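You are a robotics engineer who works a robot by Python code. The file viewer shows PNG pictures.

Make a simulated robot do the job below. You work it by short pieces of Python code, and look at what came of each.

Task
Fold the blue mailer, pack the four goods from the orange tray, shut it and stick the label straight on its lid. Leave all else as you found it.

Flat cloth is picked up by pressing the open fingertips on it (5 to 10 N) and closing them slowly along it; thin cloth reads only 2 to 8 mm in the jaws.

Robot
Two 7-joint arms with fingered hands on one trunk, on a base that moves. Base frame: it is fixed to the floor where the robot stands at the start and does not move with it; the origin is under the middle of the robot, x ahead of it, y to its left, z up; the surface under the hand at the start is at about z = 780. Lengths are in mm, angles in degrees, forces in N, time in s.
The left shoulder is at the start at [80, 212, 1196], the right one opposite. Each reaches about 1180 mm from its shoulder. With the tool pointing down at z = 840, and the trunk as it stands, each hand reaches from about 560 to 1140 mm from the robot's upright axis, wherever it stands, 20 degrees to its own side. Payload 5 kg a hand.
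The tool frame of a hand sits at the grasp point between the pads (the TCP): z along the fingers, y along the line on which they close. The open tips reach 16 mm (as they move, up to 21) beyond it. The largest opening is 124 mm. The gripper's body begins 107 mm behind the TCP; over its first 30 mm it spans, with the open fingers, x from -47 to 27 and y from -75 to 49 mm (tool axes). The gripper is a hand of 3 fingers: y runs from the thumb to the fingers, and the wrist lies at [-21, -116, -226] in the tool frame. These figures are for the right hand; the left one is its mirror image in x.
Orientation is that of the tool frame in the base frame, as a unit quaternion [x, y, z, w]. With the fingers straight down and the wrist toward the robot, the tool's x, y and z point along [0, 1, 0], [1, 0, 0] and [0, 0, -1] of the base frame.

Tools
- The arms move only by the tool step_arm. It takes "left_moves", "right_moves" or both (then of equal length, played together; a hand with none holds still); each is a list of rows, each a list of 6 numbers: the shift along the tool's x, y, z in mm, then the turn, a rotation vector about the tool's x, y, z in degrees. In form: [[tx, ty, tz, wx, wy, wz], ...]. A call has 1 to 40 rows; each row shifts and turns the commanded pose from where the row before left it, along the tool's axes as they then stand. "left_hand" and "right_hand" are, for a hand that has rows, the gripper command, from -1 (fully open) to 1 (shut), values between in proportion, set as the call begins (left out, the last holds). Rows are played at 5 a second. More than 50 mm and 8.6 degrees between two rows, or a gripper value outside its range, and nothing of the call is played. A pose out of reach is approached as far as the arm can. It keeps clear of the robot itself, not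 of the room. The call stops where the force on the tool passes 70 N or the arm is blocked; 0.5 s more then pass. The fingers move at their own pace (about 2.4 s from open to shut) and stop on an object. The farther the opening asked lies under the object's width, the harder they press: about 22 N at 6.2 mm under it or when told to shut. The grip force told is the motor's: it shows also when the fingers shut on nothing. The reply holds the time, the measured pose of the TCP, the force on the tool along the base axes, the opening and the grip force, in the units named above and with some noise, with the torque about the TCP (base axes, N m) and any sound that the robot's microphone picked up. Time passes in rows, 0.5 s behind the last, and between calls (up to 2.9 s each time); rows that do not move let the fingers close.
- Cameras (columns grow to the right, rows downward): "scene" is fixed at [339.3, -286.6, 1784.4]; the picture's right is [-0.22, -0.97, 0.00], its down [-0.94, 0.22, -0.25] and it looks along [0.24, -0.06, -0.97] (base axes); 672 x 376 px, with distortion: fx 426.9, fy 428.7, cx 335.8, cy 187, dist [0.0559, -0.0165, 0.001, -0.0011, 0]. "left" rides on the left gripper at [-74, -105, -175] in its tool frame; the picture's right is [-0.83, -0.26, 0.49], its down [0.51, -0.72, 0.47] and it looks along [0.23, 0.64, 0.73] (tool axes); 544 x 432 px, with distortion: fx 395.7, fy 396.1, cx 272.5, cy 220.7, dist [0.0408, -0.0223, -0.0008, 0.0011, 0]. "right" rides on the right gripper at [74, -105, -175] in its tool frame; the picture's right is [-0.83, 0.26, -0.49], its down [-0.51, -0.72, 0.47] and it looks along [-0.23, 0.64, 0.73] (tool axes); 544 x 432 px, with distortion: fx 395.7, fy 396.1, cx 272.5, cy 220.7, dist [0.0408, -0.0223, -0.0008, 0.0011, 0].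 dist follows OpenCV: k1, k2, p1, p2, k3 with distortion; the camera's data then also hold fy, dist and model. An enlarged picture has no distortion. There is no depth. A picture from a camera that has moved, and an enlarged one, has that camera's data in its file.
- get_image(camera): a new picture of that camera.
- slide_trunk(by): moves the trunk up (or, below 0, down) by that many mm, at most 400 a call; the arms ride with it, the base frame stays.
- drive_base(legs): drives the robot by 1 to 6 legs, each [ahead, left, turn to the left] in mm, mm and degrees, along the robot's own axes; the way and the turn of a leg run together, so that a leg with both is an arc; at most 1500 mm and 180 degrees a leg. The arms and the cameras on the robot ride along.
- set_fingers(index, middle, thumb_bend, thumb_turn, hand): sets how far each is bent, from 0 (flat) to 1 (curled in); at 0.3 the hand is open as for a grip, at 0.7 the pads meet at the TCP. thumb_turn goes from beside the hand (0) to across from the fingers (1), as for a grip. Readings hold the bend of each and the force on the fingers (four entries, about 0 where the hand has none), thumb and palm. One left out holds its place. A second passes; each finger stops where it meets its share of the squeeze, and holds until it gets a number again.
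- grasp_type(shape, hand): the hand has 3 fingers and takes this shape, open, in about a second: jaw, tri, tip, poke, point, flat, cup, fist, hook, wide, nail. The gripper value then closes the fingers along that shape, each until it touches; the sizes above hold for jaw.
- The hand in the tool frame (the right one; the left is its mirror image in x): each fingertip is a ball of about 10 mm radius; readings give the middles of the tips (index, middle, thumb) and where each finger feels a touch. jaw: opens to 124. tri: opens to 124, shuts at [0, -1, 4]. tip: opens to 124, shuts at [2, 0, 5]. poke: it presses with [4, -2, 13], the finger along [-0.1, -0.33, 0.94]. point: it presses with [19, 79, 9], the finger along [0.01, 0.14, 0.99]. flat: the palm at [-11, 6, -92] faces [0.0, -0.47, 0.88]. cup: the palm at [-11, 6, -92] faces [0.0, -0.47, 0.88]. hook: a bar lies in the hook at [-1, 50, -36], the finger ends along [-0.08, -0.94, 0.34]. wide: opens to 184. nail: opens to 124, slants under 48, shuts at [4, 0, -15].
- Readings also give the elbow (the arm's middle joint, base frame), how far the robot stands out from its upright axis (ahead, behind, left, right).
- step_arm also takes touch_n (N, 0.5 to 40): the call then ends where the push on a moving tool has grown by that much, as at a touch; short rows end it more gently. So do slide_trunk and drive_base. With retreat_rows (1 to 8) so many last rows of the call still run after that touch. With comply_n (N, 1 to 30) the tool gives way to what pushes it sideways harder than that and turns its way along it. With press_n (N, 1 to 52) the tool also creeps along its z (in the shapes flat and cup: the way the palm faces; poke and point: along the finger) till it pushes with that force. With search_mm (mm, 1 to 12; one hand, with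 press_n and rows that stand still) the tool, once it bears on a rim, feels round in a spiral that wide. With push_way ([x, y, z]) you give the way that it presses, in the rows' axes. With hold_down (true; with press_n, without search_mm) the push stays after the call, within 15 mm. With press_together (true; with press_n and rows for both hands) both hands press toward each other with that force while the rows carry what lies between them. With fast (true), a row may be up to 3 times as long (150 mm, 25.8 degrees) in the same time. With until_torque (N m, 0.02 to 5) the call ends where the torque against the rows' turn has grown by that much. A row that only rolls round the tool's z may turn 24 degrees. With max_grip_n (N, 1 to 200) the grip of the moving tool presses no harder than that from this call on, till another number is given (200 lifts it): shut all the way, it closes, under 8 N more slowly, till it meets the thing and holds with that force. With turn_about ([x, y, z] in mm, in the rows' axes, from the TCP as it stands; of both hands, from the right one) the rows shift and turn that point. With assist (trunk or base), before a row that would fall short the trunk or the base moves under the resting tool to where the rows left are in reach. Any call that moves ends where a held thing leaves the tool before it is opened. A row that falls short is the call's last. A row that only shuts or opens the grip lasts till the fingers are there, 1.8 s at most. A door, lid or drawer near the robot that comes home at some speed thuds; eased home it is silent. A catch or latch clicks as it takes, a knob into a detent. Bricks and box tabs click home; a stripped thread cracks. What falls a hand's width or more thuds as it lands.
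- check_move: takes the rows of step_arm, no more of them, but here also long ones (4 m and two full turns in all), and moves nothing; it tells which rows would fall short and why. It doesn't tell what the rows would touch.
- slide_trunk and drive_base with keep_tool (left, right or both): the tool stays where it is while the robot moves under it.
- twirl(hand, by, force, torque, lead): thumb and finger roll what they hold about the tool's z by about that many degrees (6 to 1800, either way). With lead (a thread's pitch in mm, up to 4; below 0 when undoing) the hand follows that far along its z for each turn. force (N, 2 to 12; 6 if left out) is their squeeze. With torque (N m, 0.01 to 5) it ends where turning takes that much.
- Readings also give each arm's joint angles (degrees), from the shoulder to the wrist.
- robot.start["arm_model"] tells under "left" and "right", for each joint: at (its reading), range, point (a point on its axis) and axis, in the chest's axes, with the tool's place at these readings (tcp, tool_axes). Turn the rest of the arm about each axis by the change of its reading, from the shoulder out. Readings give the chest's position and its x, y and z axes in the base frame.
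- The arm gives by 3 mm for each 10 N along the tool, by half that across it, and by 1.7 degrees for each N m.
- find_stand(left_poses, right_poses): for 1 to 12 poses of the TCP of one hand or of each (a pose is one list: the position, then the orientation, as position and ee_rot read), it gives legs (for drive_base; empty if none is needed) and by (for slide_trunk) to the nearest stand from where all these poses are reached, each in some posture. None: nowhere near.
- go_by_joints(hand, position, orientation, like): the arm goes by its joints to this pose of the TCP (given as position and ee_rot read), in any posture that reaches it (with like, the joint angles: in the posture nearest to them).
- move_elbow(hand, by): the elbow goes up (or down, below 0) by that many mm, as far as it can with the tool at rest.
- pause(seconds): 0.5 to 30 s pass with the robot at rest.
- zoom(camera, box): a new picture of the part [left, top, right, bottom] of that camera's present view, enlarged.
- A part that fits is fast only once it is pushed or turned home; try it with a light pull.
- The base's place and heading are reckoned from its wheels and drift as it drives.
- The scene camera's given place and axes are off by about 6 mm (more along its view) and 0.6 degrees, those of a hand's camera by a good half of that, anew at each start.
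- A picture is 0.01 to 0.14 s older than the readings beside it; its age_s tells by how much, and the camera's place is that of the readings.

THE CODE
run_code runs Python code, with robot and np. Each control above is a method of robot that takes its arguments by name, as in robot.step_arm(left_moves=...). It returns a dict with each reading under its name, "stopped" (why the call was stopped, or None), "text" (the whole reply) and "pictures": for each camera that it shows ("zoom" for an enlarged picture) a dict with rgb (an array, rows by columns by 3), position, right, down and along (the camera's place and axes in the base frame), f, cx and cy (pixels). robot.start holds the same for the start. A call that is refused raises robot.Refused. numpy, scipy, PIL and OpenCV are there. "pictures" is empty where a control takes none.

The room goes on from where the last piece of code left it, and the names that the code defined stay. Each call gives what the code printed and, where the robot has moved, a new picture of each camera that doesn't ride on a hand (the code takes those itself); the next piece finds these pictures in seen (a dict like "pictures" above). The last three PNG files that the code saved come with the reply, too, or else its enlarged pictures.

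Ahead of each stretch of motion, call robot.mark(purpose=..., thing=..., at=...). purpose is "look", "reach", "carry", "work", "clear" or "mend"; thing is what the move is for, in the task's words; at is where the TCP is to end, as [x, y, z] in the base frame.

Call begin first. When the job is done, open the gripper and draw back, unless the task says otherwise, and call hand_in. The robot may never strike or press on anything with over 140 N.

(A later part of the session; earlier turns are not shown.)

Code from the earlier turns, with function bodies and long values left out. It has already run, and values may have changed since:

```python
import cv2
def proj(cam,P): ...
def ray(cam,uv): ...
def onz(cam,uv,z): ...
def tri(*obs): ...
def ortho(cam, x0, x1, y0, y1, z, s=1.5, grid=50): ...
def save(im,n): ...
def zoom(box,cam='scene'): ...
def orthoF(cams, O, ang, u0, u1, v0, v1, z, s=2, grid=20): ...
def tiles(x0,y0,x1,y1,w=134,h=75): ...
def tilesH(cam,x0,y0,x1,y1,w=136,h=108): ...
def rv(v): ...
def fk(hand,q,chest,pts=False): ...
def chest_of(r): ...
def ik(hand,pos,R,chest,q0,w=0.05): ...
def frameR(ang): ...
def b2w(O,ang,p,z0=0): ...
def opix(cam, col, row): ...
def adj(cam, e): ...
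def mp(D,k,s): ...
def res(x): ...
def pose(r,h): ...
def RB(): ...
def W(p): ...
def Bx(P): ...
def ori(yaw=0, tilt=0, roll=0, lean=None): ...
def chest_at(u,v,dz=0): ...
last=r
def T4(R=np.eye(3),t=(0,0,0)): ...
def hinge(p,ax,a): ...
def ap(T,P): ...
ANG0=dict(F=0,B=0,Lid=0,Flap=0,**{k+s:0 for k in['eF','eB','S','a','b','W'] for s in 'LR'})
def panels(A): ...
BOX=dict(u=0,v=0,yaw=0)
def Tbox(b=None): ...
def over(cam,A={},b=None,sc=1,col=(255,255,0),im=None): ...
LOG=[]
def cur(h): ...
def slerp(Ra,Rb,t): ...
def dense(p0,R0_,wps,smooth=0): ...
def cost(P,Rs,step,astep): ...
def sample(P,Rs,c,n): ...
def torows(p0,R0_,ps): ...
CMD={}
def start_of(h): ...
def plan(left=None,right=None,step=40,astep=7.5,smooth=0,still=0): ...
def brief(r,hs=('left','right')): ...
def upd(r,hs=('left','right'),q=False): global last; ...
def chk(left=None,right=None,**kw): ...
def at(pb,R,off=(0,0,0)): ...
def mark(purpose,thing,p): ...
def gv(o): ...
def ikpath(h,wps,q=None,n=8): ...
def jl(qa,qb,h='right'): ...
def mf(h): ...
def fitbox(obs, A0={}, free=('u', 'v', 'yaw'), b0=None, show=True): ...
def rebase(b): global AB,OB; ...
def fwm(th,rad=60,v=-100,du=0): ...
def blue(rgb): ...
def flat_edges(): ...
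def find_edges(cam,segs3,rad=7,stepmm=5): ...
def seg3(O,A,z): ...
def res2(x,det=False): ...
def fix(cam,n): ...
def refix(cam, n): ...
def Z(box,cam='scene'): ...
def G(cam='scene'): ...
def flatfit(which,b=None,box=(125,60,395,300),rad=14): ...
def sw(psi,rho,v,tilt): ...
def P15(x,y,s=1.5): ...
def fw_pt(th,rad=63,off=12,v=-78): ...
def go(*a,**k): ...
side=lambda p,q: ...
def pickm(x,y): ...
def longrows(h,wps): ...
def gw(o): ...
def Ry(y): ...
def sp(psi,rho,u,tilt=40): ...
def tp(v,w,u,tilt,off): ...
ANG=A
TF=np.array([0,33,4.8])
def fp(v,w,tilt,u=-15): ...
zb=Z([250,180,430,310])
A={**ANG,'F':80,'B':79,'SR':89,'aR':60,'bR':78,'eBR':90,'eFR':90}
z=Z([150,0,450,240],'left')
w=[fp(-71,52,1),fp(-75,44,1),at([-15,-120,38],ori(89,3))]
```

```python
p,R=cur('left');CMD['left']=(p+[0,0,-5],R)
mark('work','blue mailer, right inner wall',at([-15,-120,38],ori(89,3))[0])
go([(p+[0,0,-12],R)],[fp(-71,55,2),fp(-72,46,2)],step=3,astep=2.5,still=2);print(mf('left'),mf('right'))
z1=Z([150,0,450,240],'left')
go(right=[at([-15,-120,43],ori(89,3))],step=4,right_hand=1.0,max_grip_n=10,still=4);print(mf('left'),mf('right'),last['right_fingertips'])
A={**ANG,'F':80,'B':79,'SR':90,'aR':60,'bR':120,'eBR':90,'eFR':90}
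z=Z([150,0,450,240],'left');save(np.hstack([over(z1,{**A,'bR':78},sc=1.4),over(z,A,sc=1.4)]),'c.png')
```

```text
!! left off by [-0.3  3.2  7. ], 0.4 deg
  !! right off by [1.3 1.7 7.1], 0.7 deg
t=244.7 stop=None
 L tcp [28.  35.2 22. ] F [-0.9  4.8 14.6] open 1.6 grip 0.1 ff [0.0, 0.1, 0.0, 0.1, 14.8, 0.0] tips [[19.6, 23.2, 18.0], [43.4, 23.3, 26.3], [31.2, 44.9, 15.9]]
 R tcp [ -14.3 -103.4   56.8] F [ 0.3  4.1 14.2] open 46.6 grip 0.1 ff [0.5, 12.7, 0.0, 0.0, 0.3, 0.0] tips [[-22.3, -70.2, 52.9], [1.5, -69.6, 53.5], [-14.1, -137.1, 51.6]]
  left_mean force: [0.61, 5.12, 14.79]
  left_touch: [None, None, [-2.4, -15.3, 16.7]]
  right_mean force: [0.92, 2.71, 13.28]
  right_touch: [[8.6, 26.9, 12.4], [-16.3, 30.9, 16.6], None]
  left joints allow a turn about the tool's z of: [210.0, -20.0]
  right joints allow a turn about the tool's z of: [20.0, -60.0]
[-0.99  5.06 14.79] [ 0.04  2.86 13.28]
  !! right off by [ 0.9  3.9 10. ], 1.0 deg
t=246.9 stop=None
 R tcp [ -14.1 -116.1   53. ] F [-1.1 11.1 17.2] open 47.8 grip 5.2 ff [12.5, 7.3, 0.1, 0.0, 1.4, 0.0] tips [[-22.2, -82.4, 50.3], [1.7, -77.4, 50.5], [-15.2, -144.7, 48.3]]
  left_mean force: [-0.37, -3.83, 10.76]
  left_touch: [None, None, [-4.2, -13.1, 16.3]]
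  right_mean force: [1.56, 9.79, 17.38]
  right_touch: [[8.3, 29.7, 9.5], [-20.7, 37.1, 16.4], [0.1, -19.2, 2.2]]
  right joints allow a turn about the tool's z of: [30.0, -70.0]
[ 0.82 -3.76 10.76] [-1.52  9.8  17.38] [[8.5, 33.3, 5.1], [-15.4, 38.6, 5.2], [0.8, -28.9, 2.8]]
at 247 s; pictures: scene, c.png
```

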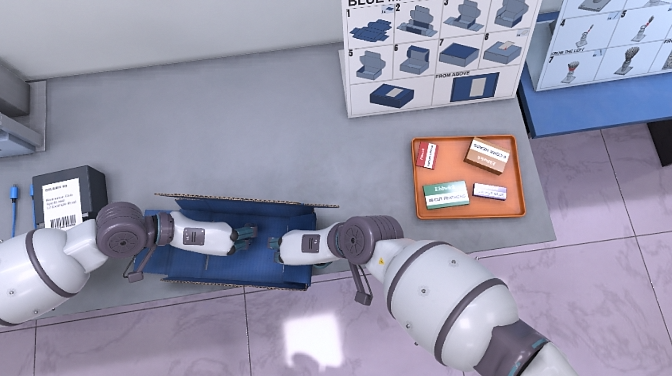

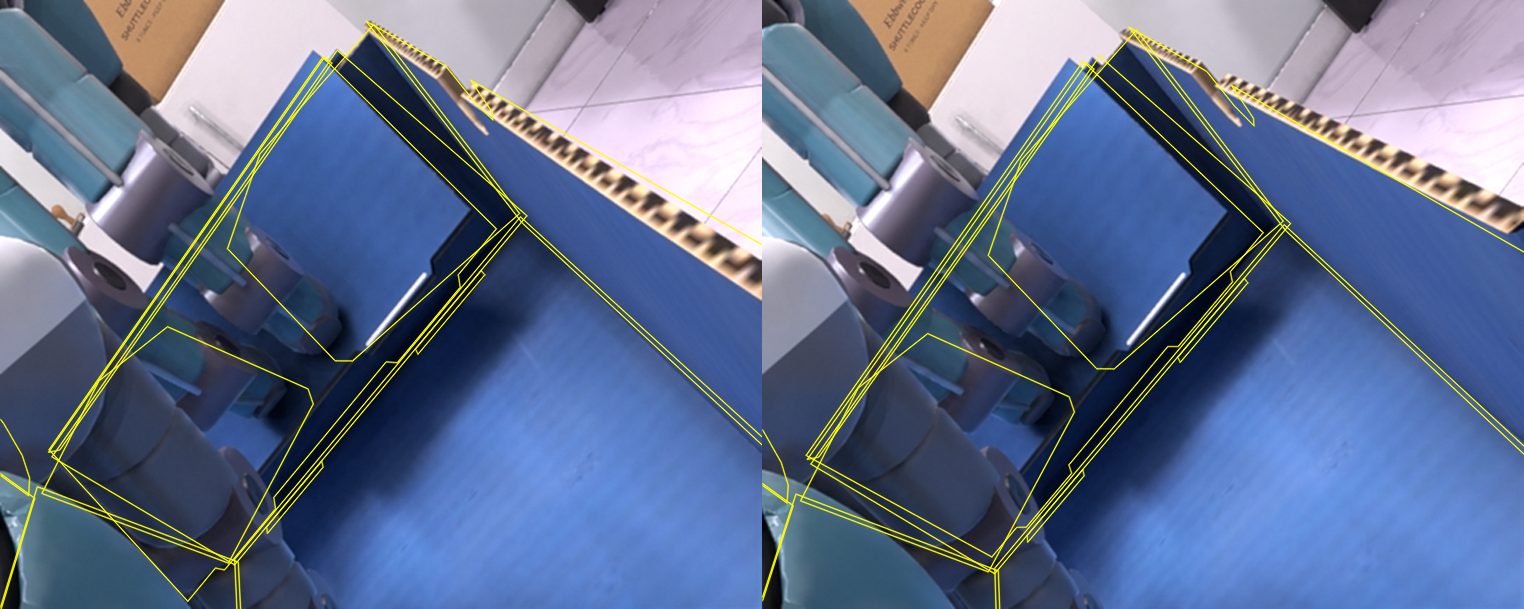

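```python
p,R=CMD['right']
mark('mend','blue mailer, hold it by the right wall',p+RB()@np.array([0,5,2]))
go(right=[(p+RB()@np.array([0,5,2]),R)],step=2,still=3);print(mf('left'),mf('right'))
zq=[Z([130,195,242,258]),Z([130,235,242,298]),Z([280,195,392,258]),Z([280,235,392,298])]
save(np.vstack([np.hstack([zq[0]['rgb'],zq[2]['rgb']]),np.hstack([zq[1]['rgb'],zq[3]['rgb']])]),'a.png')
z=Z([250,0,400,120],'left');save(cv2.resize(np.clip(255*(z['rgb']/255.)**.6,0,255).astype(np.uint8),None,fx=1.5,fy=1.5),'b.png')
```

```text
!! right off by [1.7 1.5 9.2], 0.8 deg
t=248.5 stop=None
 R tcp [ -13.3 -113.5   54.2] F [-0.1  3.6 14.5] open 46.3 grip 5.0 ff [9.8, 5.1, 0.0, 0.0, 3.2, 0.0] tips [[-20.4, -80.0, 51.4], [2.5, -76.6, 51.3], [-14.1, -143.1, 48.8]]
  left_mean force: [-2.39, -4.54, 13.39]
  left_touch: [None, None, [-3.3, -14.1, 16.2]]
  right_mean force: [0.39, 3.6, 14.54]
  right_touch: [[9.0, 28.2, 10.4], [-20.9, 34.7, 15.6], [0.4, -21.3, 3.7]]
  right joints allow a turn about the tool's z of: [30.0, -70.0]
[-0.88 -5.05 13.39] [-0.73  3.55 14.54]
at 248 s; pictures: scene, a.png, b.png
```

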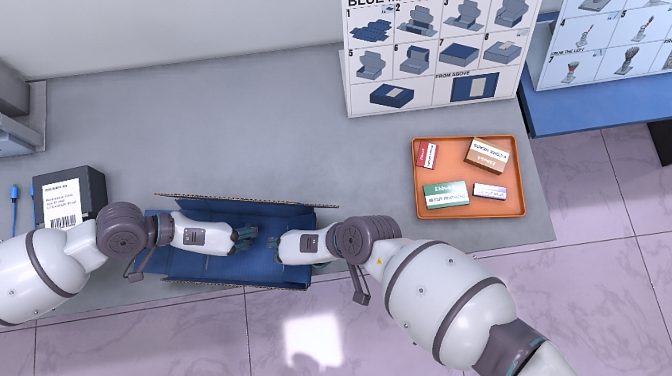

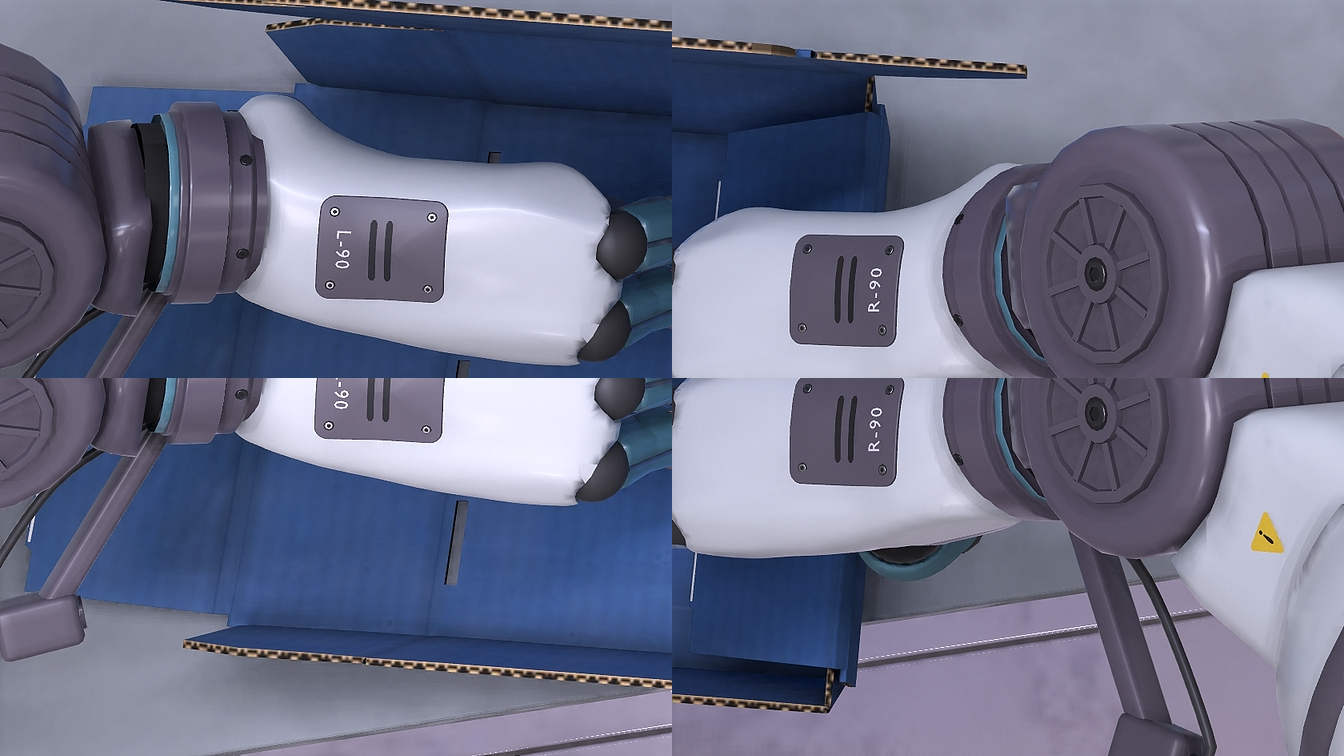

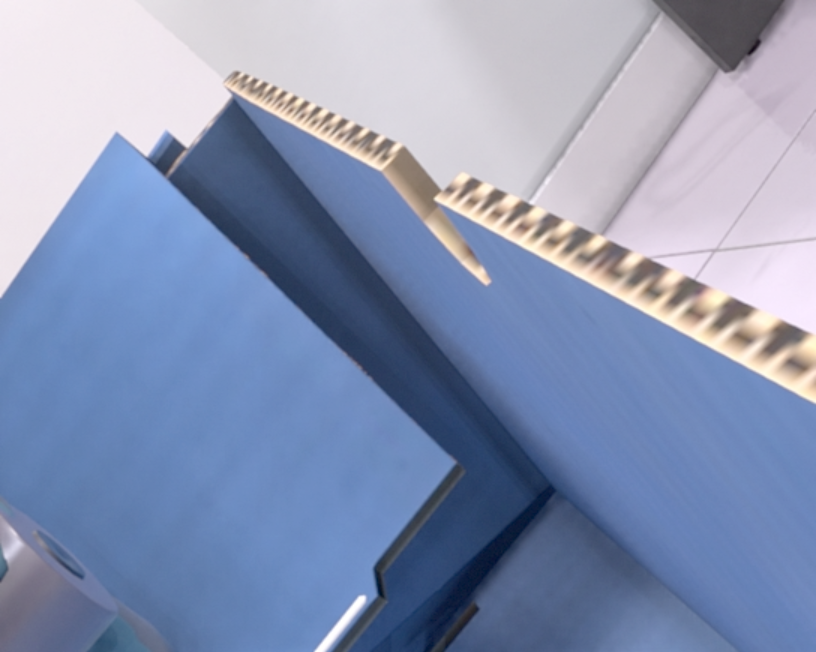

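```python
obs=[(*pickm(92,87),'base',(70.9,279.3)),(*pickm(445,584),'base',(-57,119.7)),(*pickm(501,152),'base',(57,115)),(*pickm(295,84),'base',(78,199.5)),(*pickm(227,626),'base',(-78,199.5)),
(*pickm(184,645),'eFL',(-134,193.1,1)),(*pickm(365,661),'F',(-151.8,121,1)),(*pickm(828,710),'F',(-151.8,-121,1)),(*pickm(267,27),'eBL',(134,193.1,1)),(*pickm(1027,70),'WR',(272.9,-178.6,1)),(*pickm(814,55),'Lid',(302.6,-113,1)),
(*pickm(857,683),'SR',(-78,-199.5,0)),(*pickm(727,134),'bR',(70.9,-279.3,0))]
b,A=fitbox(obs,{**ANG,'SR':89,'aR':30,'bR':105,'eBR':90,'eFR':90,'WR':0},free=('u','v','yaw','F','B','Lid','SR','bR','eFL','eBL'));rebase(b);ANG=A;print(brief(last))
```

```text
{'u': -0.8, 'v': -7.5, 'yaw': 0.9, 'F': 81.4, 'B': 73.9, 'Lid': 28.6, 'SR': 85.8, 'bR': 99.1, 'eFL': -1.4, 'eBL': 2.7} res mm [ 1.1  0.2 -0.5  0.8 -0.1  0.1  0.8  0.1  0.6  0.  -0.6 -0.  -0.4 -0.1  0.1  0.1 -0.3 -0.1 -0.6 -0.2 -0.3  0.1 -0.3  0.2  0.3 -1.1]
box at [ 490.27 -125.97] -16.989741708933174
t=248.5 stop=None
 L tcp [27.9 37.5 22.9] F [-1.6 -6.  13.7] open 2.1 grip 0.1 ff [0.0, 0.0, 0.0, 0.0, 14.0, 0.0] tips [[19.2, 25.7, 18.9], [43.1, 25.2, 27.1], [30.5, 46.2, 16.3]]
 R tcp [ -14.1 -105.8   54.2] F [-0.1  3.6 14.5] open 46.3 grip 5.0 ff [9.8, 5.1, 0.0, 0.0, 3.2, 0.0] tips [[-20.7, -72.2, 51.4], [2.3, -69.1, 51.3], [-15.3, -135.3, 48.8]]
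  left_mean force: [-2.39, -4.54, 13.39]
  left_touch: [None, None, [-3.3, -14.1, 16.2]]
  right_mean force: [0.39, 3.6, 14.54]
  right_touch: [[9.0, 28.2, 10.4], [-20.9, 34.7, 15.6], [0.4, -21.3, 3.7]]
  right joints allow a turn about the tool's z of: [30.0, -70.0]
at 248 s; pictures: none, as the robot has not moved
```

```python
ReL=ori(0,0,lean=[-45,0,0])
def RyL(y): return frameR(y)@ReL
TLJ=np.array([-8.9,71.7,4.4]);TLT2=np.array([0.4,-71.3,2.9])
p,R=cur('left')
w1=[(p+[0,0,25],R),at([15,130,60],ori(-70,18,lean=[-10,-12,0])),at([25,235,55],ori(-35,8,lean=[-32,-4,0])),at([106,215,42],RyL(-15),TLJ)]
w2=[at([106,175,41],RyL(-16),TLJ),at([86,177,41],RyL(-16),TLJ),at([66,175,41],RyL(-16),TLJ),at([50,166,41],RyL(-17),TLJ),at([42,158,41],RyL(-13),TLJ),at([40,158,41],RyL(-3),TLJ),at([-80,176,36],RyL(0),TLT2),at([-60,174,36],RyL(2),TLT2),at([-44,165,36],RyL(4),TLT2),at([-38,158,36],RyL(4),TLT2)]
for p,R in w1[-1:]+w2: print(Bx(p+R@TLJ).round(0),Bx(p+R@TLT2).round(0),Bx(p+R@np.array([16.6,71.8,5])).round(0))
rows,_=plan(w1+w2,None,step=22,smooth=4);c=robot.check_move(left_moves=rows['left']);print(c['text'])
ikpath('left',w1+w2,n=6)
```

```text
[106. 215.  42.] [-30. 259.  36.] [111. 232.  24.]
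[106. 175.  41.] [-29. 222.  35.] [111. 192.  23.]
[ 86. 177.  41.] [-49. 224.  35.] [ 91. 194.  23.]
[ 66. 175.  41.] [-69. 222.  35.] [ 71. 192.  23.]
[ 50. 166.  41.] [-85. 215.  35.] [ 55. 183.  23.]
[ 42. 158.  41.] [-96. 198.  35.] [ 46. 175.  23.]
[ 40. 158.  41.] [-102.  173.   35.] [ 41. 176.  23.]
[ 63. 168.  42.] [-80. 176.  36.] [ 63. 186.  23.]
[ 83. 171.  42.] [-60. 174.  36.] [ 83. 189.  23.]
[ 99. 167.  42.] [-44. 165.  36.] [ 98. 185.  23.]
[105. 160.  42.] [-38. 158.  36.] [104. 178.  23.]
every row is in reach
left fingertips at the last pose, as now bent (base frame): [[578.0, 10.0, 821.0], [582.0, 28.0, 803.0], [558.0, 22.0, 816.0]]
[ 18. 109.  57.] [ 81.  60. -70. 110. 113. -24. -61.] 0.0 elbow [-344.  631.  264.] d 590.0
[ 20. 179.  58.] [ 76.  68. -67. 111. 123. -14. -51.] 0.0 elbow [-398.  667.  282.] d 582.0
[ 26. 236.  54.] [ 80.  73. -75. 110. 130.  -7. -34.] 0.1 elbow [-420.  686.  318.] d 586.0
[ 37. 241.  42.] [ 94.  70. -88. 103. 121. -20.   0.] 0.1 elbow [-382.  674.  336.] d 627.0
[-20. 191.  38.] [ 99.  71. -96. 112. 104. -16.  24.] 0.1 elbow [-381.  675.  348.] d 574.0
[ 33. 165.  38.] [ 73.  65. -64. 115.  43. -29.  86.] 0.2 elbow [-388.  654.  259.] d 554.0
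at 248 s; pictures: scene
```

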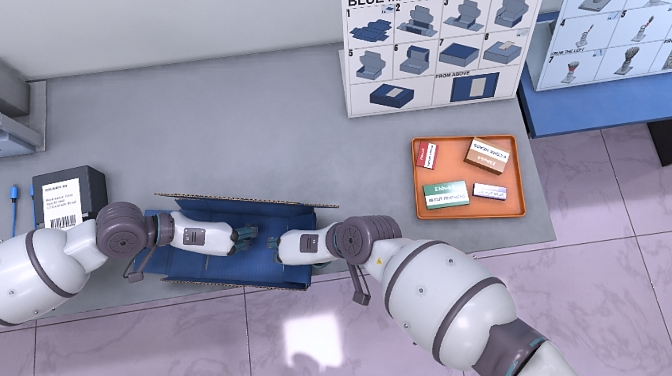

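```python
print(TLJ,TLT2,TF,BOX,ANG0)
s=Z([150,60,490,250]); save(s['rgb'],'a.png') if False else None
```

```text
[-8.9 71.7  4.4] [  0.4 -71.3   2.9] [ 0.  33.   4.8] {'u': 0, 'v': 0, 'yaw': 0} {'F': 0, 'B': 0, 'Lid': 0, 'Flap': 0, 'eFL': 0, 'eFR': 0, 'eBL': 0, 'eBR': 0, 'SL': 0, 'SR': 0, 'aL': 0, 'aR': 0, 'bL': 0, 'bR': 0, 'WL': 0, 'WR': 0}
at 248 s; pictures: 379_zoom.png
```

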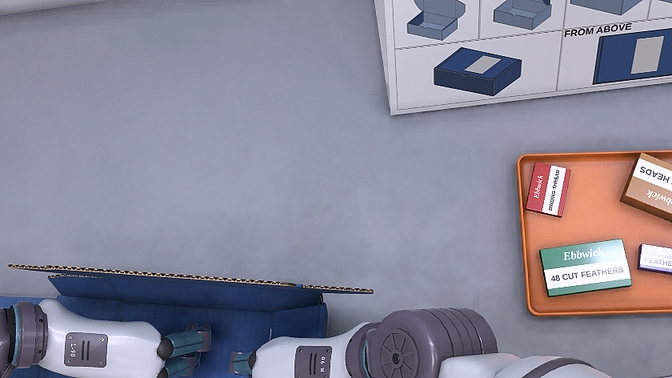

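```python
s=Z([20,150,400,364]); l=G('left'); r_=G('right')
save(over(s,ANG,sc=1.5),'a.png'); save(over(l,ANG,sc=1.5),'b.png'); save(over(r_,ANG,sc=1.5),'c.png')
```

```text
at 248 s; pictures: a.png, b.png, c.png
```

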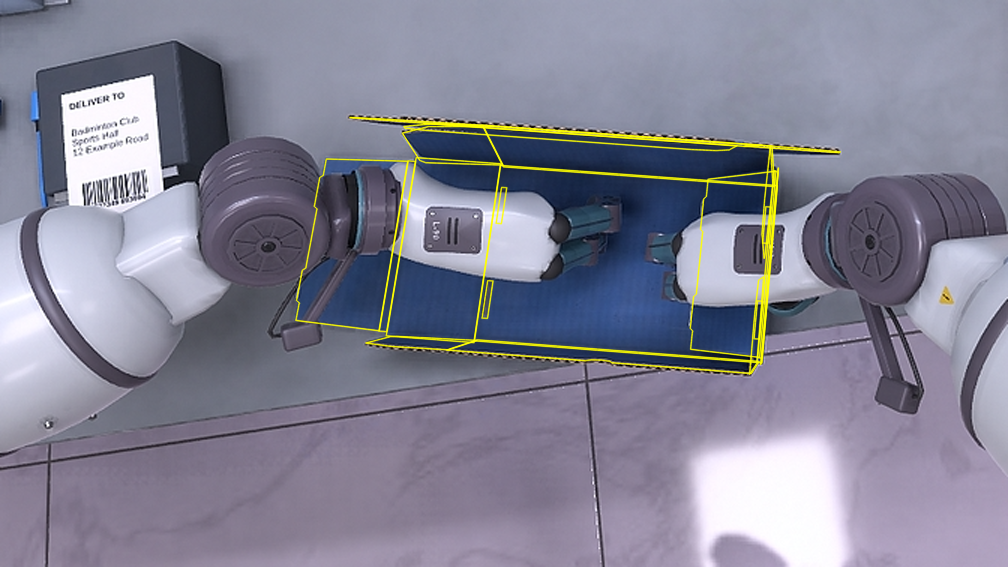

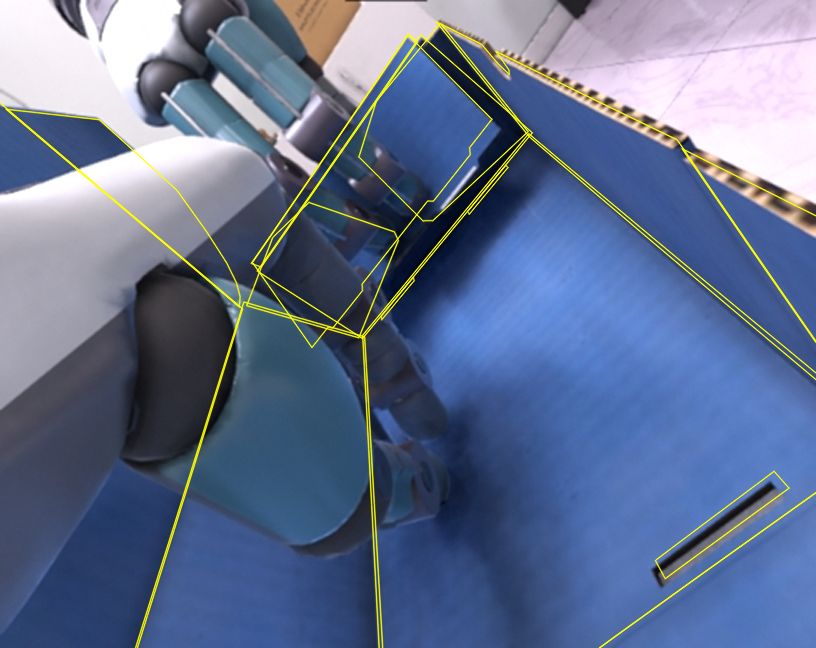

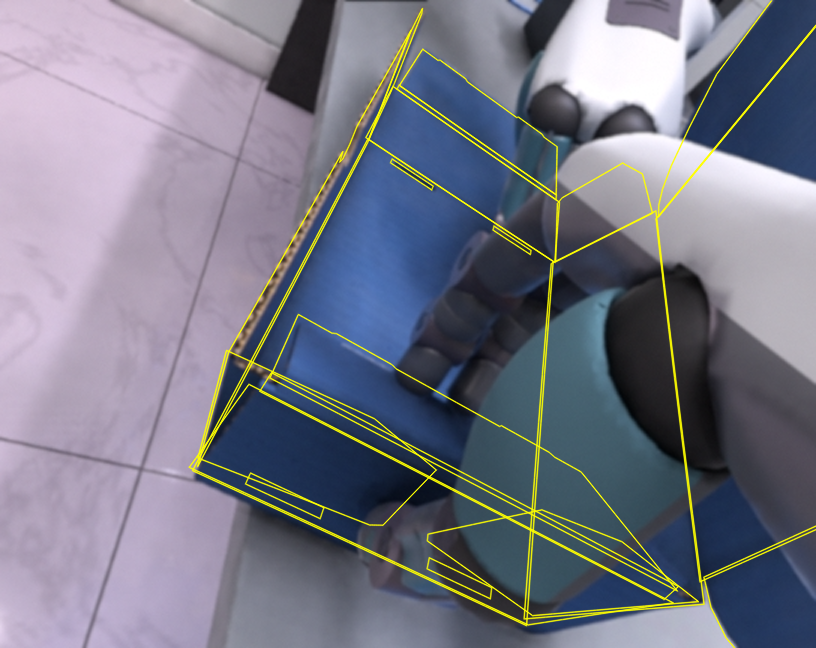

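```python
tipsL=np.array([[-8.9,71.7,4.4],[16,72,5],[0.4,-71.3,2.9]])
def show(h,wps,tips,step=40,astep=7.5,smooth=0,n=None,start=None):
    P,Rs=dense(*(start or start_of(h)),wps,smooth);c=cost(P,Rs,step,astep);n=n or int(np.ceil(c[-1]))
    for p,R in sample(P,Rs,c,n):
        print(Bx(p).round(0),[Bx(p+R@t).round(0).tolist() for t in tips])
show('left',w1,tipsL)
print()
show('left',w2,tipsL,start=w1[-1],step=20)
Pn=panels(ANG);T=Tbox()
for k in('eFL','eBL','WL','Lid'):
    print(k,[Bx(x).round(0).tolist() for x in ap(T@Pn[k][0],Pn[k][1])])
```

```text
[27. 41. 48.] [[12.0, -27.0, 65.0], [36.0, -28.0, 73.0], [37.0, 107.0, 22.0]]
[24. 68. 52.] [[16.0, -1.0, 74.0], [40.0, 1.0, 80.0], [25.0, 132.0, 21.0]]
[20. 94. 55.] [[20.0, 27.0, 82.0], [44.0, 32.0, 87.0], [14.0, 156.0, 21.0]]
[ 16. 121.  59.] [[24.0, 56.0, 90.0], [47.0, 63.0, 93.0], [3.0, 180.0, 21.0]]
[ 16. 142.  59.] [[31.0, 79.0, 93.0], [54.0, 89.0, 95.0], [-5.0, 197.0, 19.0]]
[ 18. 159.  59.] [[41.0, 101.0, 94.0], [63.0, 112.0, 93.0], [-11.0, 210.0, 17.0]]
[ 19. 177.  58.] [[50.0, 122.0, 94.0], [71.0, 136.0, 91.0], [-16.0, 223.0, 16.0]]
[ 21. 195.  57.] [[59.0, 145.0, 93.0], [78.0, 160.0, 88.0], [-21.0, 235.0, 16.0]]
[ 23. 212.  56.] [[67.0, 168.0, 92.0], [85.0, 184.0, 84.0], [-26.0, 247.0, 17.0]]
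[ 25. 230.  55.] [[75.0, 192.0, 90.0], [91.0, 208.0, 80.0], [-30.0, 259.0, 18.0]]
[ 27. 236.  53.] [[83.0, 201.0, 82.0], [96.0, 218.0, 71.0], [-32.0, 261.0, 21.0]]
[ 30. 238.  49.] [[90.0, 204.0, 73.0], [102.0, 222.0, 59.0], [-33.0, 260.0, 24.0]]
[ 33. 239.  46.] [[96.0, 208.0, 63.0], [106.0, 225.0, 48.0], [-33.0, 260.0, 28.0]]
[ 36. 241.  42.] [[101.0, 212.0, 53.0], [109.0, 228.0, 36.0], [-32.0, 260.0, 32.0]]
[ 39. 243.  39.] [[106.0, 215.0, 42.0], [111.0, 232.0, 24.0], [-30.0, 259.0, 36.0]]

[ 39. 224.  38.] [[106.0, 195.0, 42.0], [111.0, 212.0, 23.0], [-30.0, 241.0, 36.0]]
[ 40. 205.  38.] [[106.0, 176.0, 41.0], [111.0, 192.0, 23.0], [-29.0, 223.0, 36.0]]
[ 22. 206.  38.] [[88.0, 177.0, 41.0], [93.0, 193.0, 23.0], [-47.0, 224.0, 35.0]]
[  3. 204.  38.] [[69.0, 175.0, 41.0], [74.0, 192.0, 23.0], [-66.0, 222.0, 35.0]]
[-14. 197.  38.] [[51.0, 167.0, 41.0], [57.0, 183.0, 23.0], [-83.0, 216.0, 35.0]]
[-26. 183.  38.] [[42.0, 158.0, 41.0], [46.0, 175.0, 23.0], [-96.0, 196.0, 35.0]]
[-30. 174.  38.] [[41.0, 158.0, 41.0], [43.0, 175.0, 23.0], [-101.0, 179.0, 35.0]]
[-19. 175.  38.] [[52.0, 164.0, 41.0], [53.0, 181.0, 23.0], [-90.0, 175.0, 36.0]]
[ -0. 178.  38.] [[71.0, 170.0, 42.0], [71.0, 187.0, 23.0], [-72.0, 175.0, 36.0]]
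[ 18. 175.  38.] [[90.0, 170.0, 42.0], [90.0, 187.0, 23.0], [-53.0, 170.0, 36.0]]
[ 33. 165.  38.] [[105.0, 160.0, 42.0], [104.0, 178.0, 23.0], [-38.0, 158.0, 36.0]]
eFL [[-76.0, 121.0, 5.0], [-78.0, 189.0, 4.0], [-78.0, 193.0, 8.0], [-86.0, 193.0, 58.0], [-87.0, 167.0, 71.0], [-87.0, 121.0, 74.0]]
eBL [[77.0, 120.0, 5.0], [73.0, 189.0, 6.0], [74.0, 193.0, 9.0], [88.0, 193.0, 57.0], [93.0, 167.0, 70.0], [96.0, 120.0, 72.0]]
WL [[96.0, 112.0, 76.0], [96.0, 123.0, 77.0], [95.0, 134.0, 82.0], [92.0, 146.0, 92.0], [88.0, 161.0, 110.0], [82.0, 179.0, 138.0], [71.0, 179.0, 191.0], [66.0, 112.0, 214.0]]
Lid [[97.0, -113.0, 74.0], [64.0, -113.0, 220.0], [64.0, 113.0, 220.0], [97.0, 113.0, 74.0]]
at 248 s; pictures: none, as the robot has not moved
```

```python
du=lambda d:RB()@np.array([d,0,0.])
w1b=[w1[0],(w1[1][0]+du(-14),w1[1][1]),(w1[2][0]+du(-16)+RB()@np.array([0,6,0]),w1[2][1]),w1[3]]
rows,_=plan(left=w1b,smooth=1)
t=robot.check_move(left_moves=rows['left'])['text'];print(len(rows['left']),t[:300])
if 'fall short' not in t:
    mark('reach','left ears of the blue mailer',w1b[-1][0])
    r=go(left=w1b,smooth=1,left_hand=-1)
    print(brief(r,('right',)))
    l=G('left');s=Z([20,150,400,364])
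    save(over(s,ANG,sc=1.5),'a.png'); save(over(l,ANG,sc=1.5),'b.png')
```

```text
15 every row is in reach
left fingertips at the last pose, as now bent (base frame): [[603.0, 81.0, 821.0], [612.0, 96.0, 804.0], [588.0, 99.0, 816.0]]
t=251.8 stop=None
 L tcp [ 39.3 244.5  38.9] F [-0.1  0.6 -0.5] open 122.3 grip 0.1 ff [0.0, 0.0, 0.0, 0.0, 0.1, 0.0] tips [[103.1, 217.2, 41.9], [109.8, 234.0, 24.8], [-31.5, 262.7, 37.0]]
  right_touch: [[9.2, 26.4, 10.1], [-21.5, 34.4, 15.4], [-0.6, -21.0, 4.3]]
  left joints allow a turn about the tool's z of: [170.0, 0.0]
t=251.8 stop=None
 R tcp [ -15.1 -106.4   52.4] F [-2.1  3.3 16.2] open 46.1 grip 5.3 ff [9.2, 4.7, 0.0, 0.0, 3.0, 0.0] tips [[-23.2, -73.6, 49.3], [1.3, -71.4, 49.2], [-16.4, -136.0, 47.0]]
  right_touch: [[9.2, 26.4, 10.1], [-21.5, 34.4, 15.4], [-0.6, -21.0, 4.3]]
  left joints allow a turn about the tool's z of: [170.0, 0.0]
at 252 s; pictures: scene, a.png, b.png
```

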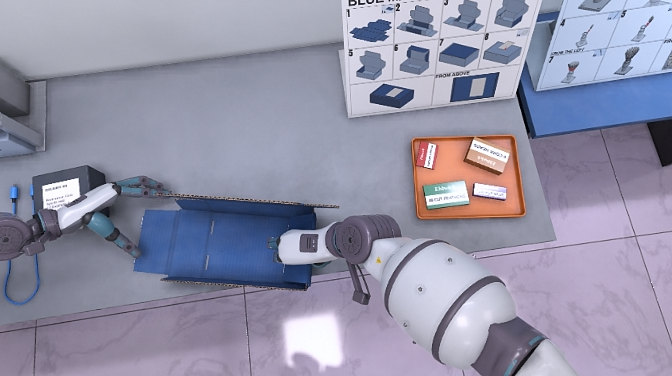

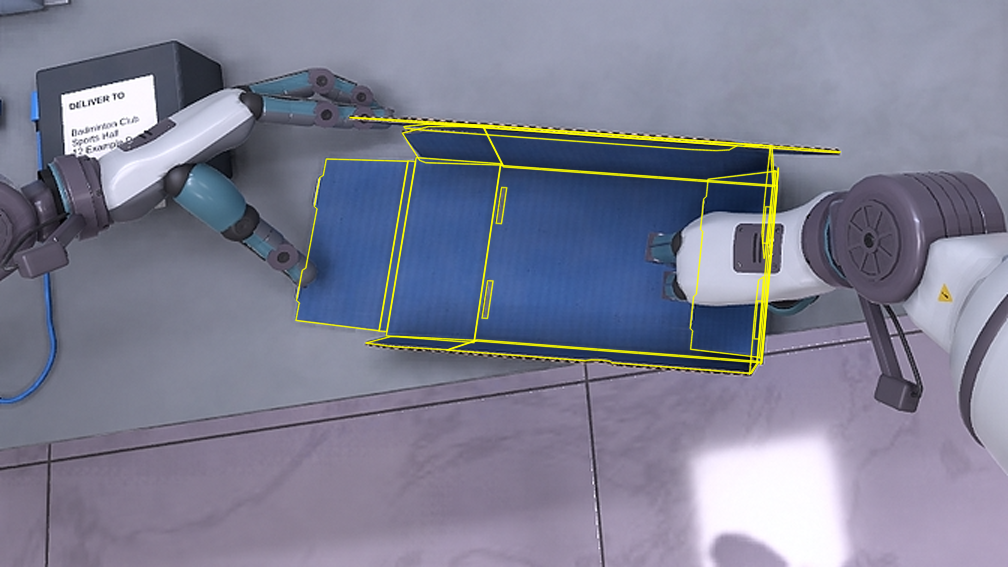

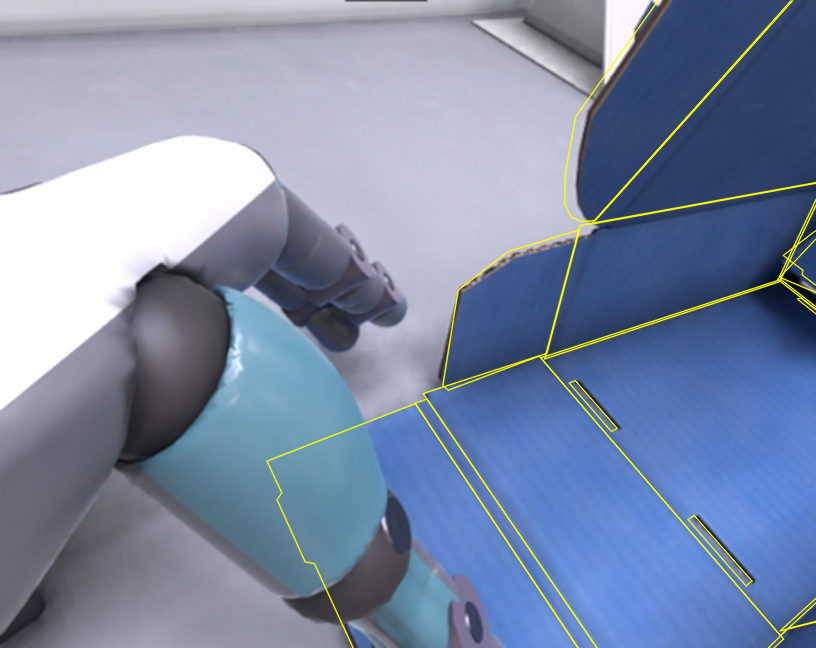

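```python
rows,_=plan(left=w2,step=16,smooth=1)
t=robot.check_move(left_moves=rows['left'])['text'];print(len(rows['left']),t[:300])
if 'fall short' not in t:
    mark('work','left ears of the blue mailer',w2[-1][0])
    r=go(left=w2,step=16,smooth=1)
    print(brief(r,('right',)))
    l=G('left');s=Z([20,150,400,364])
    save(over(s,ANG,sc=1.5),'a.png'); save(over(l,ANG,sc=1.5),'b.png')
```

```text
13 every row is in reach
left fingertips at the last pose, as now bent (base frame): [[635.0, -3.0, 821.0], [641.0, 15.0, 804.0], [499.0, 38.0, 817.0]]
t=255.1 stop=None
 L tcp [ 32.7 165.6  37.4] F [-1.2  0.2  0.2] open 120.1 grip 0.0 ff [0.0, 0.0, 0.0, 0.0, 0.9, 0.0] tips [[102.0, 161.0, 39.4], [102.8, 178.3, 23.1], [-40.3, 160.2, 35.8]]
  left_touch: [None, None, [-5.6, -66.7, 7.5]]
  right_touch: [[6.8, 25.7, 9.8], [-20.3, 33.2, 16.0], [0.7, -22.4, 4.1]]
  left joints allow a turn about the tool's z of: [360.0, -130.0]
t=255.1 stop=None
 R tcp [ -14.3 -106.1   51.9] F [-0.1 -0.9 12.4] open 45.7 grip 5.3 ff [8.3, 2.9, 0.0, 0.1, 3.9, 0.0] tips [[-21.5, -74.7, 48.8], [2.2, -71.2, 48.9], [-14.9, -137.3, 46.6]]
  left_touch: [None, None, [-5.6, -66.7, 7.5]]
  right_touch: [[6.8, 25.7, 9.8], [-20.3, 33.2, 16.0], [0.7, -22.4, 4.1]]
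  left joints allow a turn about the tool's z of: [360.0, -130.0]
at 255 s; pictures: scene, a.png, b.png
```

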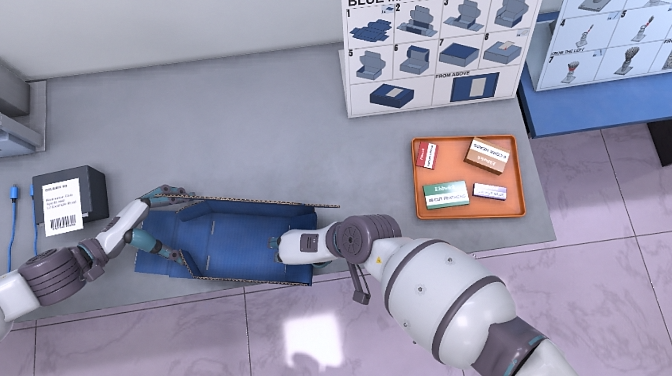

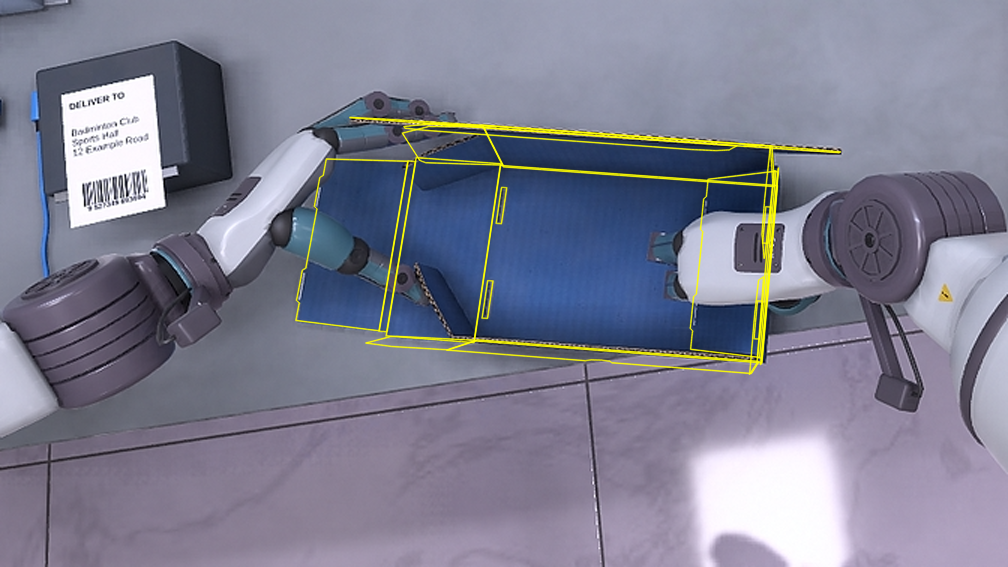

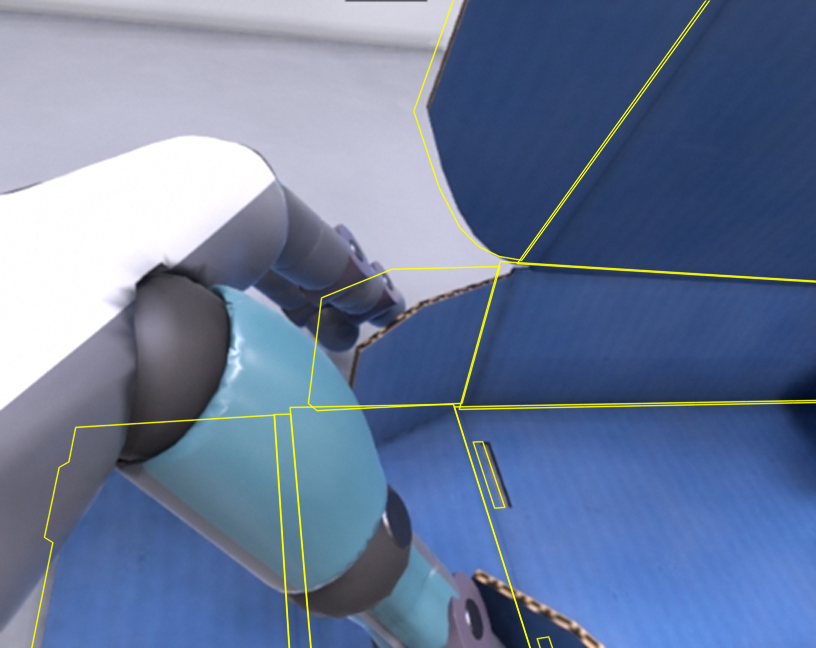

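```python
Rq=ori(0,lean=[-52,0,0])
print((RB().T@Rq).round(2), (RB().T@cur('left')[1]).round(2))
TW=np.array([0,0,-15.])
wq=[at([12,150,46],ori(2,lean=[-48,0,0]),TW),at([2,122,40],Rq,TW)]
rows,_=plan(left=wq,step=25,smooth=1)
t=robot.check_move(left_moves=rows['left'])['text'];print(len(rows['left']),t[:300])
if 'fall short' not in t:
    mark('reach','front and back walls of the blue mailer',wq[-1][0])
    r=upd(robot.grasp_type(shape='wide',hand='left'),('left',))
    r=go(left=wq,step=25,smooth=1)
    print(r['left_fingertips'])
    print(brief(r,('right',)))
    l=G('left');s=Z([20,150,400,364])
    save(over(s,ANG,sc=1.5),'a.png'); save(over(l,ANG,sc=1.5),'b.png')
```

```text
[[ 0.    1.   -0.  ]
 [ 0.62 -0.   -0.79]
 [-0.79  0.   -0.62]] [[-0.05  1.    0.04]
 [ 0.7   0.06 -0.71]
 [-0.71 -0.01 -0.7 ]]
3 every row is in reach
left fingertips at the last pose, as now bent (base frame): [[588.0, -49.0, 814.0], [594.0, -35.0, 795.0], [454.0, 0.0, 810.0]]
t=256.0 stop=None
 L tcp [ 33.1 165.3  37.4] F [-0.7  0.1 -0.1] open 182.0 grip 0.1 ff [0.1, 0.1, 0.0, 0.0, 0.3, 0.0] tips [[132.2, 177.4, 54.4], [130.1, 194.0, 36.9], [-69.8, 170.9, 52.1]]
  right_touch: [[7.9, 25.9, 10.0], [-20.8, 32.5, 16.5], [0.1, -21.7, 4.5]]
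t=257.5 stop=None
 L tcp [  1.4 111.5  29.9] F [-0.5  0.  -0.3] open 183.4 grip 0.0 ff [0.0, 0.0, 0.1, 0.0, 0.7, 0.0] tips [[102.6, 120.6, 47.7], [102.1, 136.1, 28.6], [-101.7, 127.3, 40.3]]
  left_touch: [None, None, [-2.5, -44.3, -57.9]]
  right_touch: [[7.5, 25.3, 9.4], [-21.0, 33.0, 15.9], [0.2, -21.5, 3.6]]
  left joints allow a turn about the tool's z of: [360.0, -170.0]
[[-8.7, 101.2, -18.3], [15.9, 100.7, -18.7], [1.7, -103.1, -18.7]]
t=257.5 stop=None
 R tcp [ -14.3 -106.2   51.5] F [-0.5  0.5 13.9] open 45.7 grip 4.5 ff [8.4, 3.1, 0.0, 0.0, 3.8, 0.1] tips [[-21.4, -74.8, 48.5], [2.3, -71.2, 48.6], [-14.9, -137.4, 46.3]]
  left_touch: [None, None, [-2.5, -44.3, -57.9]]
  right_touch: [[7.5, 25.3, 9.4], [-21.0, 33.0, 15.9], [0.2, -21.5, 3.6]]
  left joints allow a turn about the tool's z of: [360.0, -170.0]
at 257 s; pictures: scene, a.png, b.png
```

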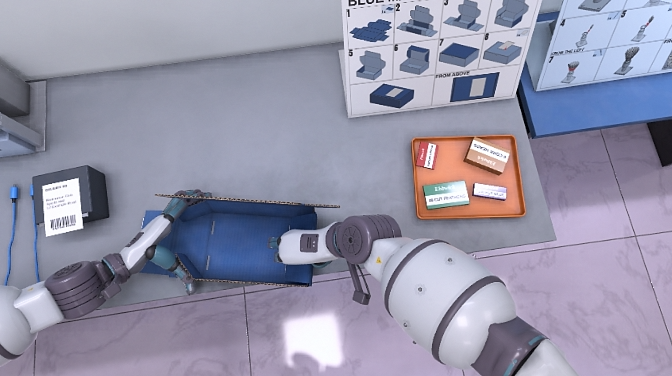

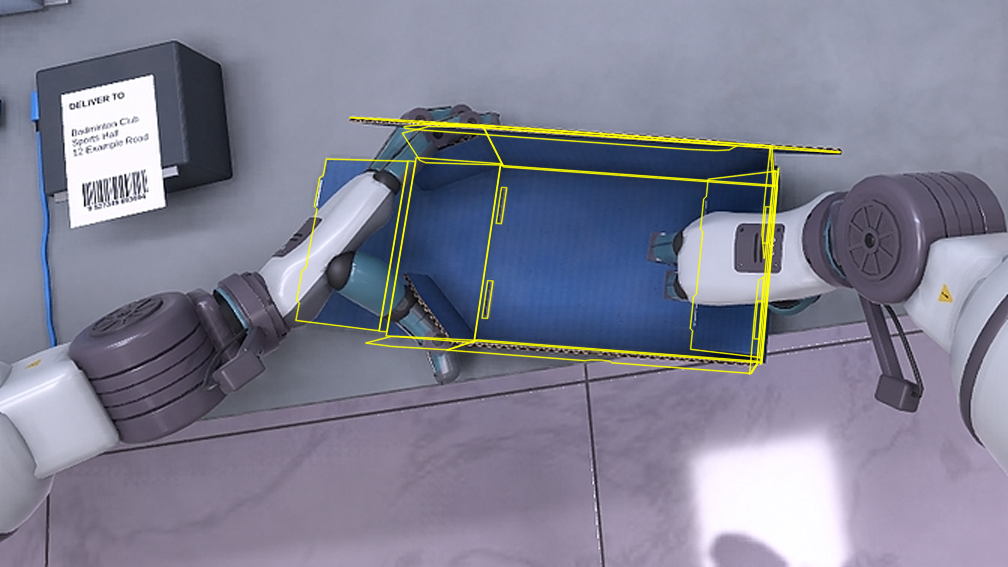

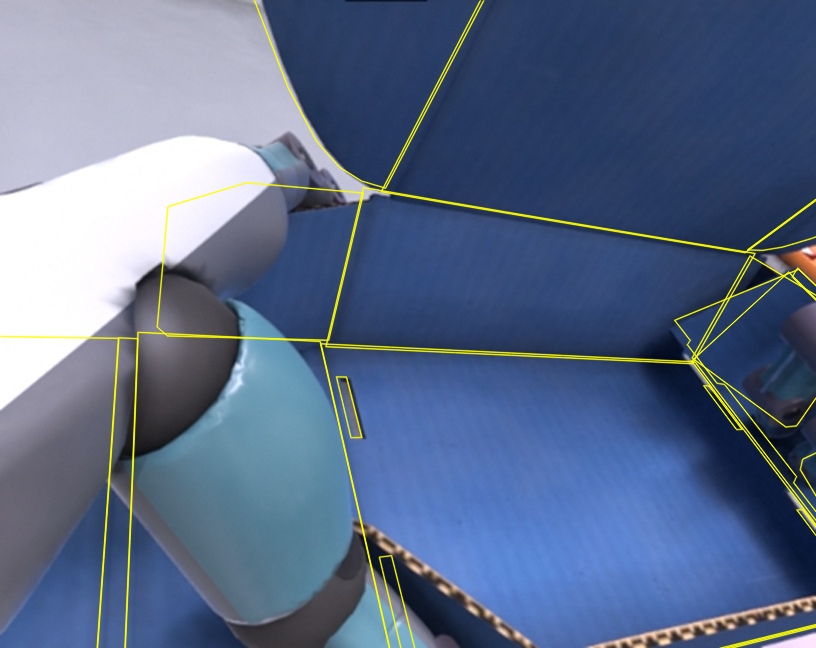

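```python
mark('work','front and back walls of the blue mailer',cur('left')[0])
r=upd(robot.step_arm(left_moves=[[0]*6]*3,left_hand=-0.64,max_grip_n=8))
print(r['left_fingertips'])
p,R=cur('right');wr=[(p+np.array([0,0,17.]),R)]
mark('mend','right inner wall of the blue mailer',wr[-1][0])
r=go(right=wr,step=8,still=2,right_hand=0.45)
print(brief(r,('left',)))
l=G('left');s=Z([20,150,400,364]);r_=G('right')
save(over(s,ANG,sc=1.5),'a.png'); save(over(l,ANG,sc=1.5),'b.png');save(over(r_,ANG,sc=1.5),'c.png')
```

```text
t=258.6 stop=None
 L tcp [  1.7 111.8  30.1] F [0.3 1.4 1.1] open 173.7 grip 5.2 ff [2.4, 0.0, 0.1, 0.1, 1.7, 0.0] tips [[95.6, 117.3, 45.2], [96.6, 130.7, 24.3], [-99.0, 124.8, 40.4]]
 R tcp [ -14.3 -106.2   51.4] F [ 0.2  1.  14.8] open 46.0 grip 5.2 ff [8.2, 3.1, 0.0, 0.0, 3.9, 0.0] tips [[-21.3, -74.7, 48.3], [2.4, -71.3, 48.3], [-15.0, -137.4, 46.4]]
  left_mean force: [0.52, 1.04, 1.21]
  left_touch: [[-10.3, 65.2, -57.3], None, [-3.9, -68.1, -24.8]]
  right_mean force: [-0.53, 0.67, 13.91]
  right_touch: [[8.2, 26.2, 9.7], [-20.9, 32.9, 16.1], [0.2, -22.0, 4.2]]
  left joints allow a turn about the tool's z of: [360.0, -170.0]
[[-8.3, 93.9, -13.5], [16.4, 94.9, -11.1], [-0.1, -100.7, -16.8]]
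t=261.3 stop=None
 R tcp [ -14.1 -107.    69.4] F [-0.9 -0.8 -0.1] open 48.9 grip 0.1 ff [0.2, 0.8, 0.1, 0.0, 1.8, 0.1] tips [[-21.7, -73.4, 66.0], [2.4, -72.7, 66.8], [-15.0, -140.0, 64.7]]
  left_mean force: [-0.12, 0.91, 0.45]
  left_touch: [[-10.8, 61.4, -54.1], None, [-4.3, -63.9, -23.6]]
  right_mean force: [-0.3, -1.0, -0.39]
  right_touch: [None, [-21.3, 32.1, 15.5], [0.7, -24.0, 3.5]]
  right joints allow a turn about the tool's z of: [30.0, -70.0]
t=261.3 stop=None
 L tcp [  3.3 111.9  29.4] F [0.4 2.3 1.5] open 165.9 grip 5.2 ff [0.9, 0.0, 0.0, 0.1, 1.5, 0.1] tips [[91.6, 113.8, 42.0], [91.6, 126.8, 21.4], [-89.5, 120.4, 36.5]]
  left_mean force: [-0.12, 0.91, 0.45]
  left_touch: [[-10.8, 61.4, -54.1], None, [-4.3, -63.9, -23.6]]
  right_mean force: [-0.3, -1.0, -0.39]
  right_touch: [None, [-21.3, 32.1, 15.5], [0.7, -24.0, 3.5]]
  right joints allow a turn about the tool's z of: [30.0, -70.0]
at 261 s; pictures: scene, a.png, b.png, c.png
```

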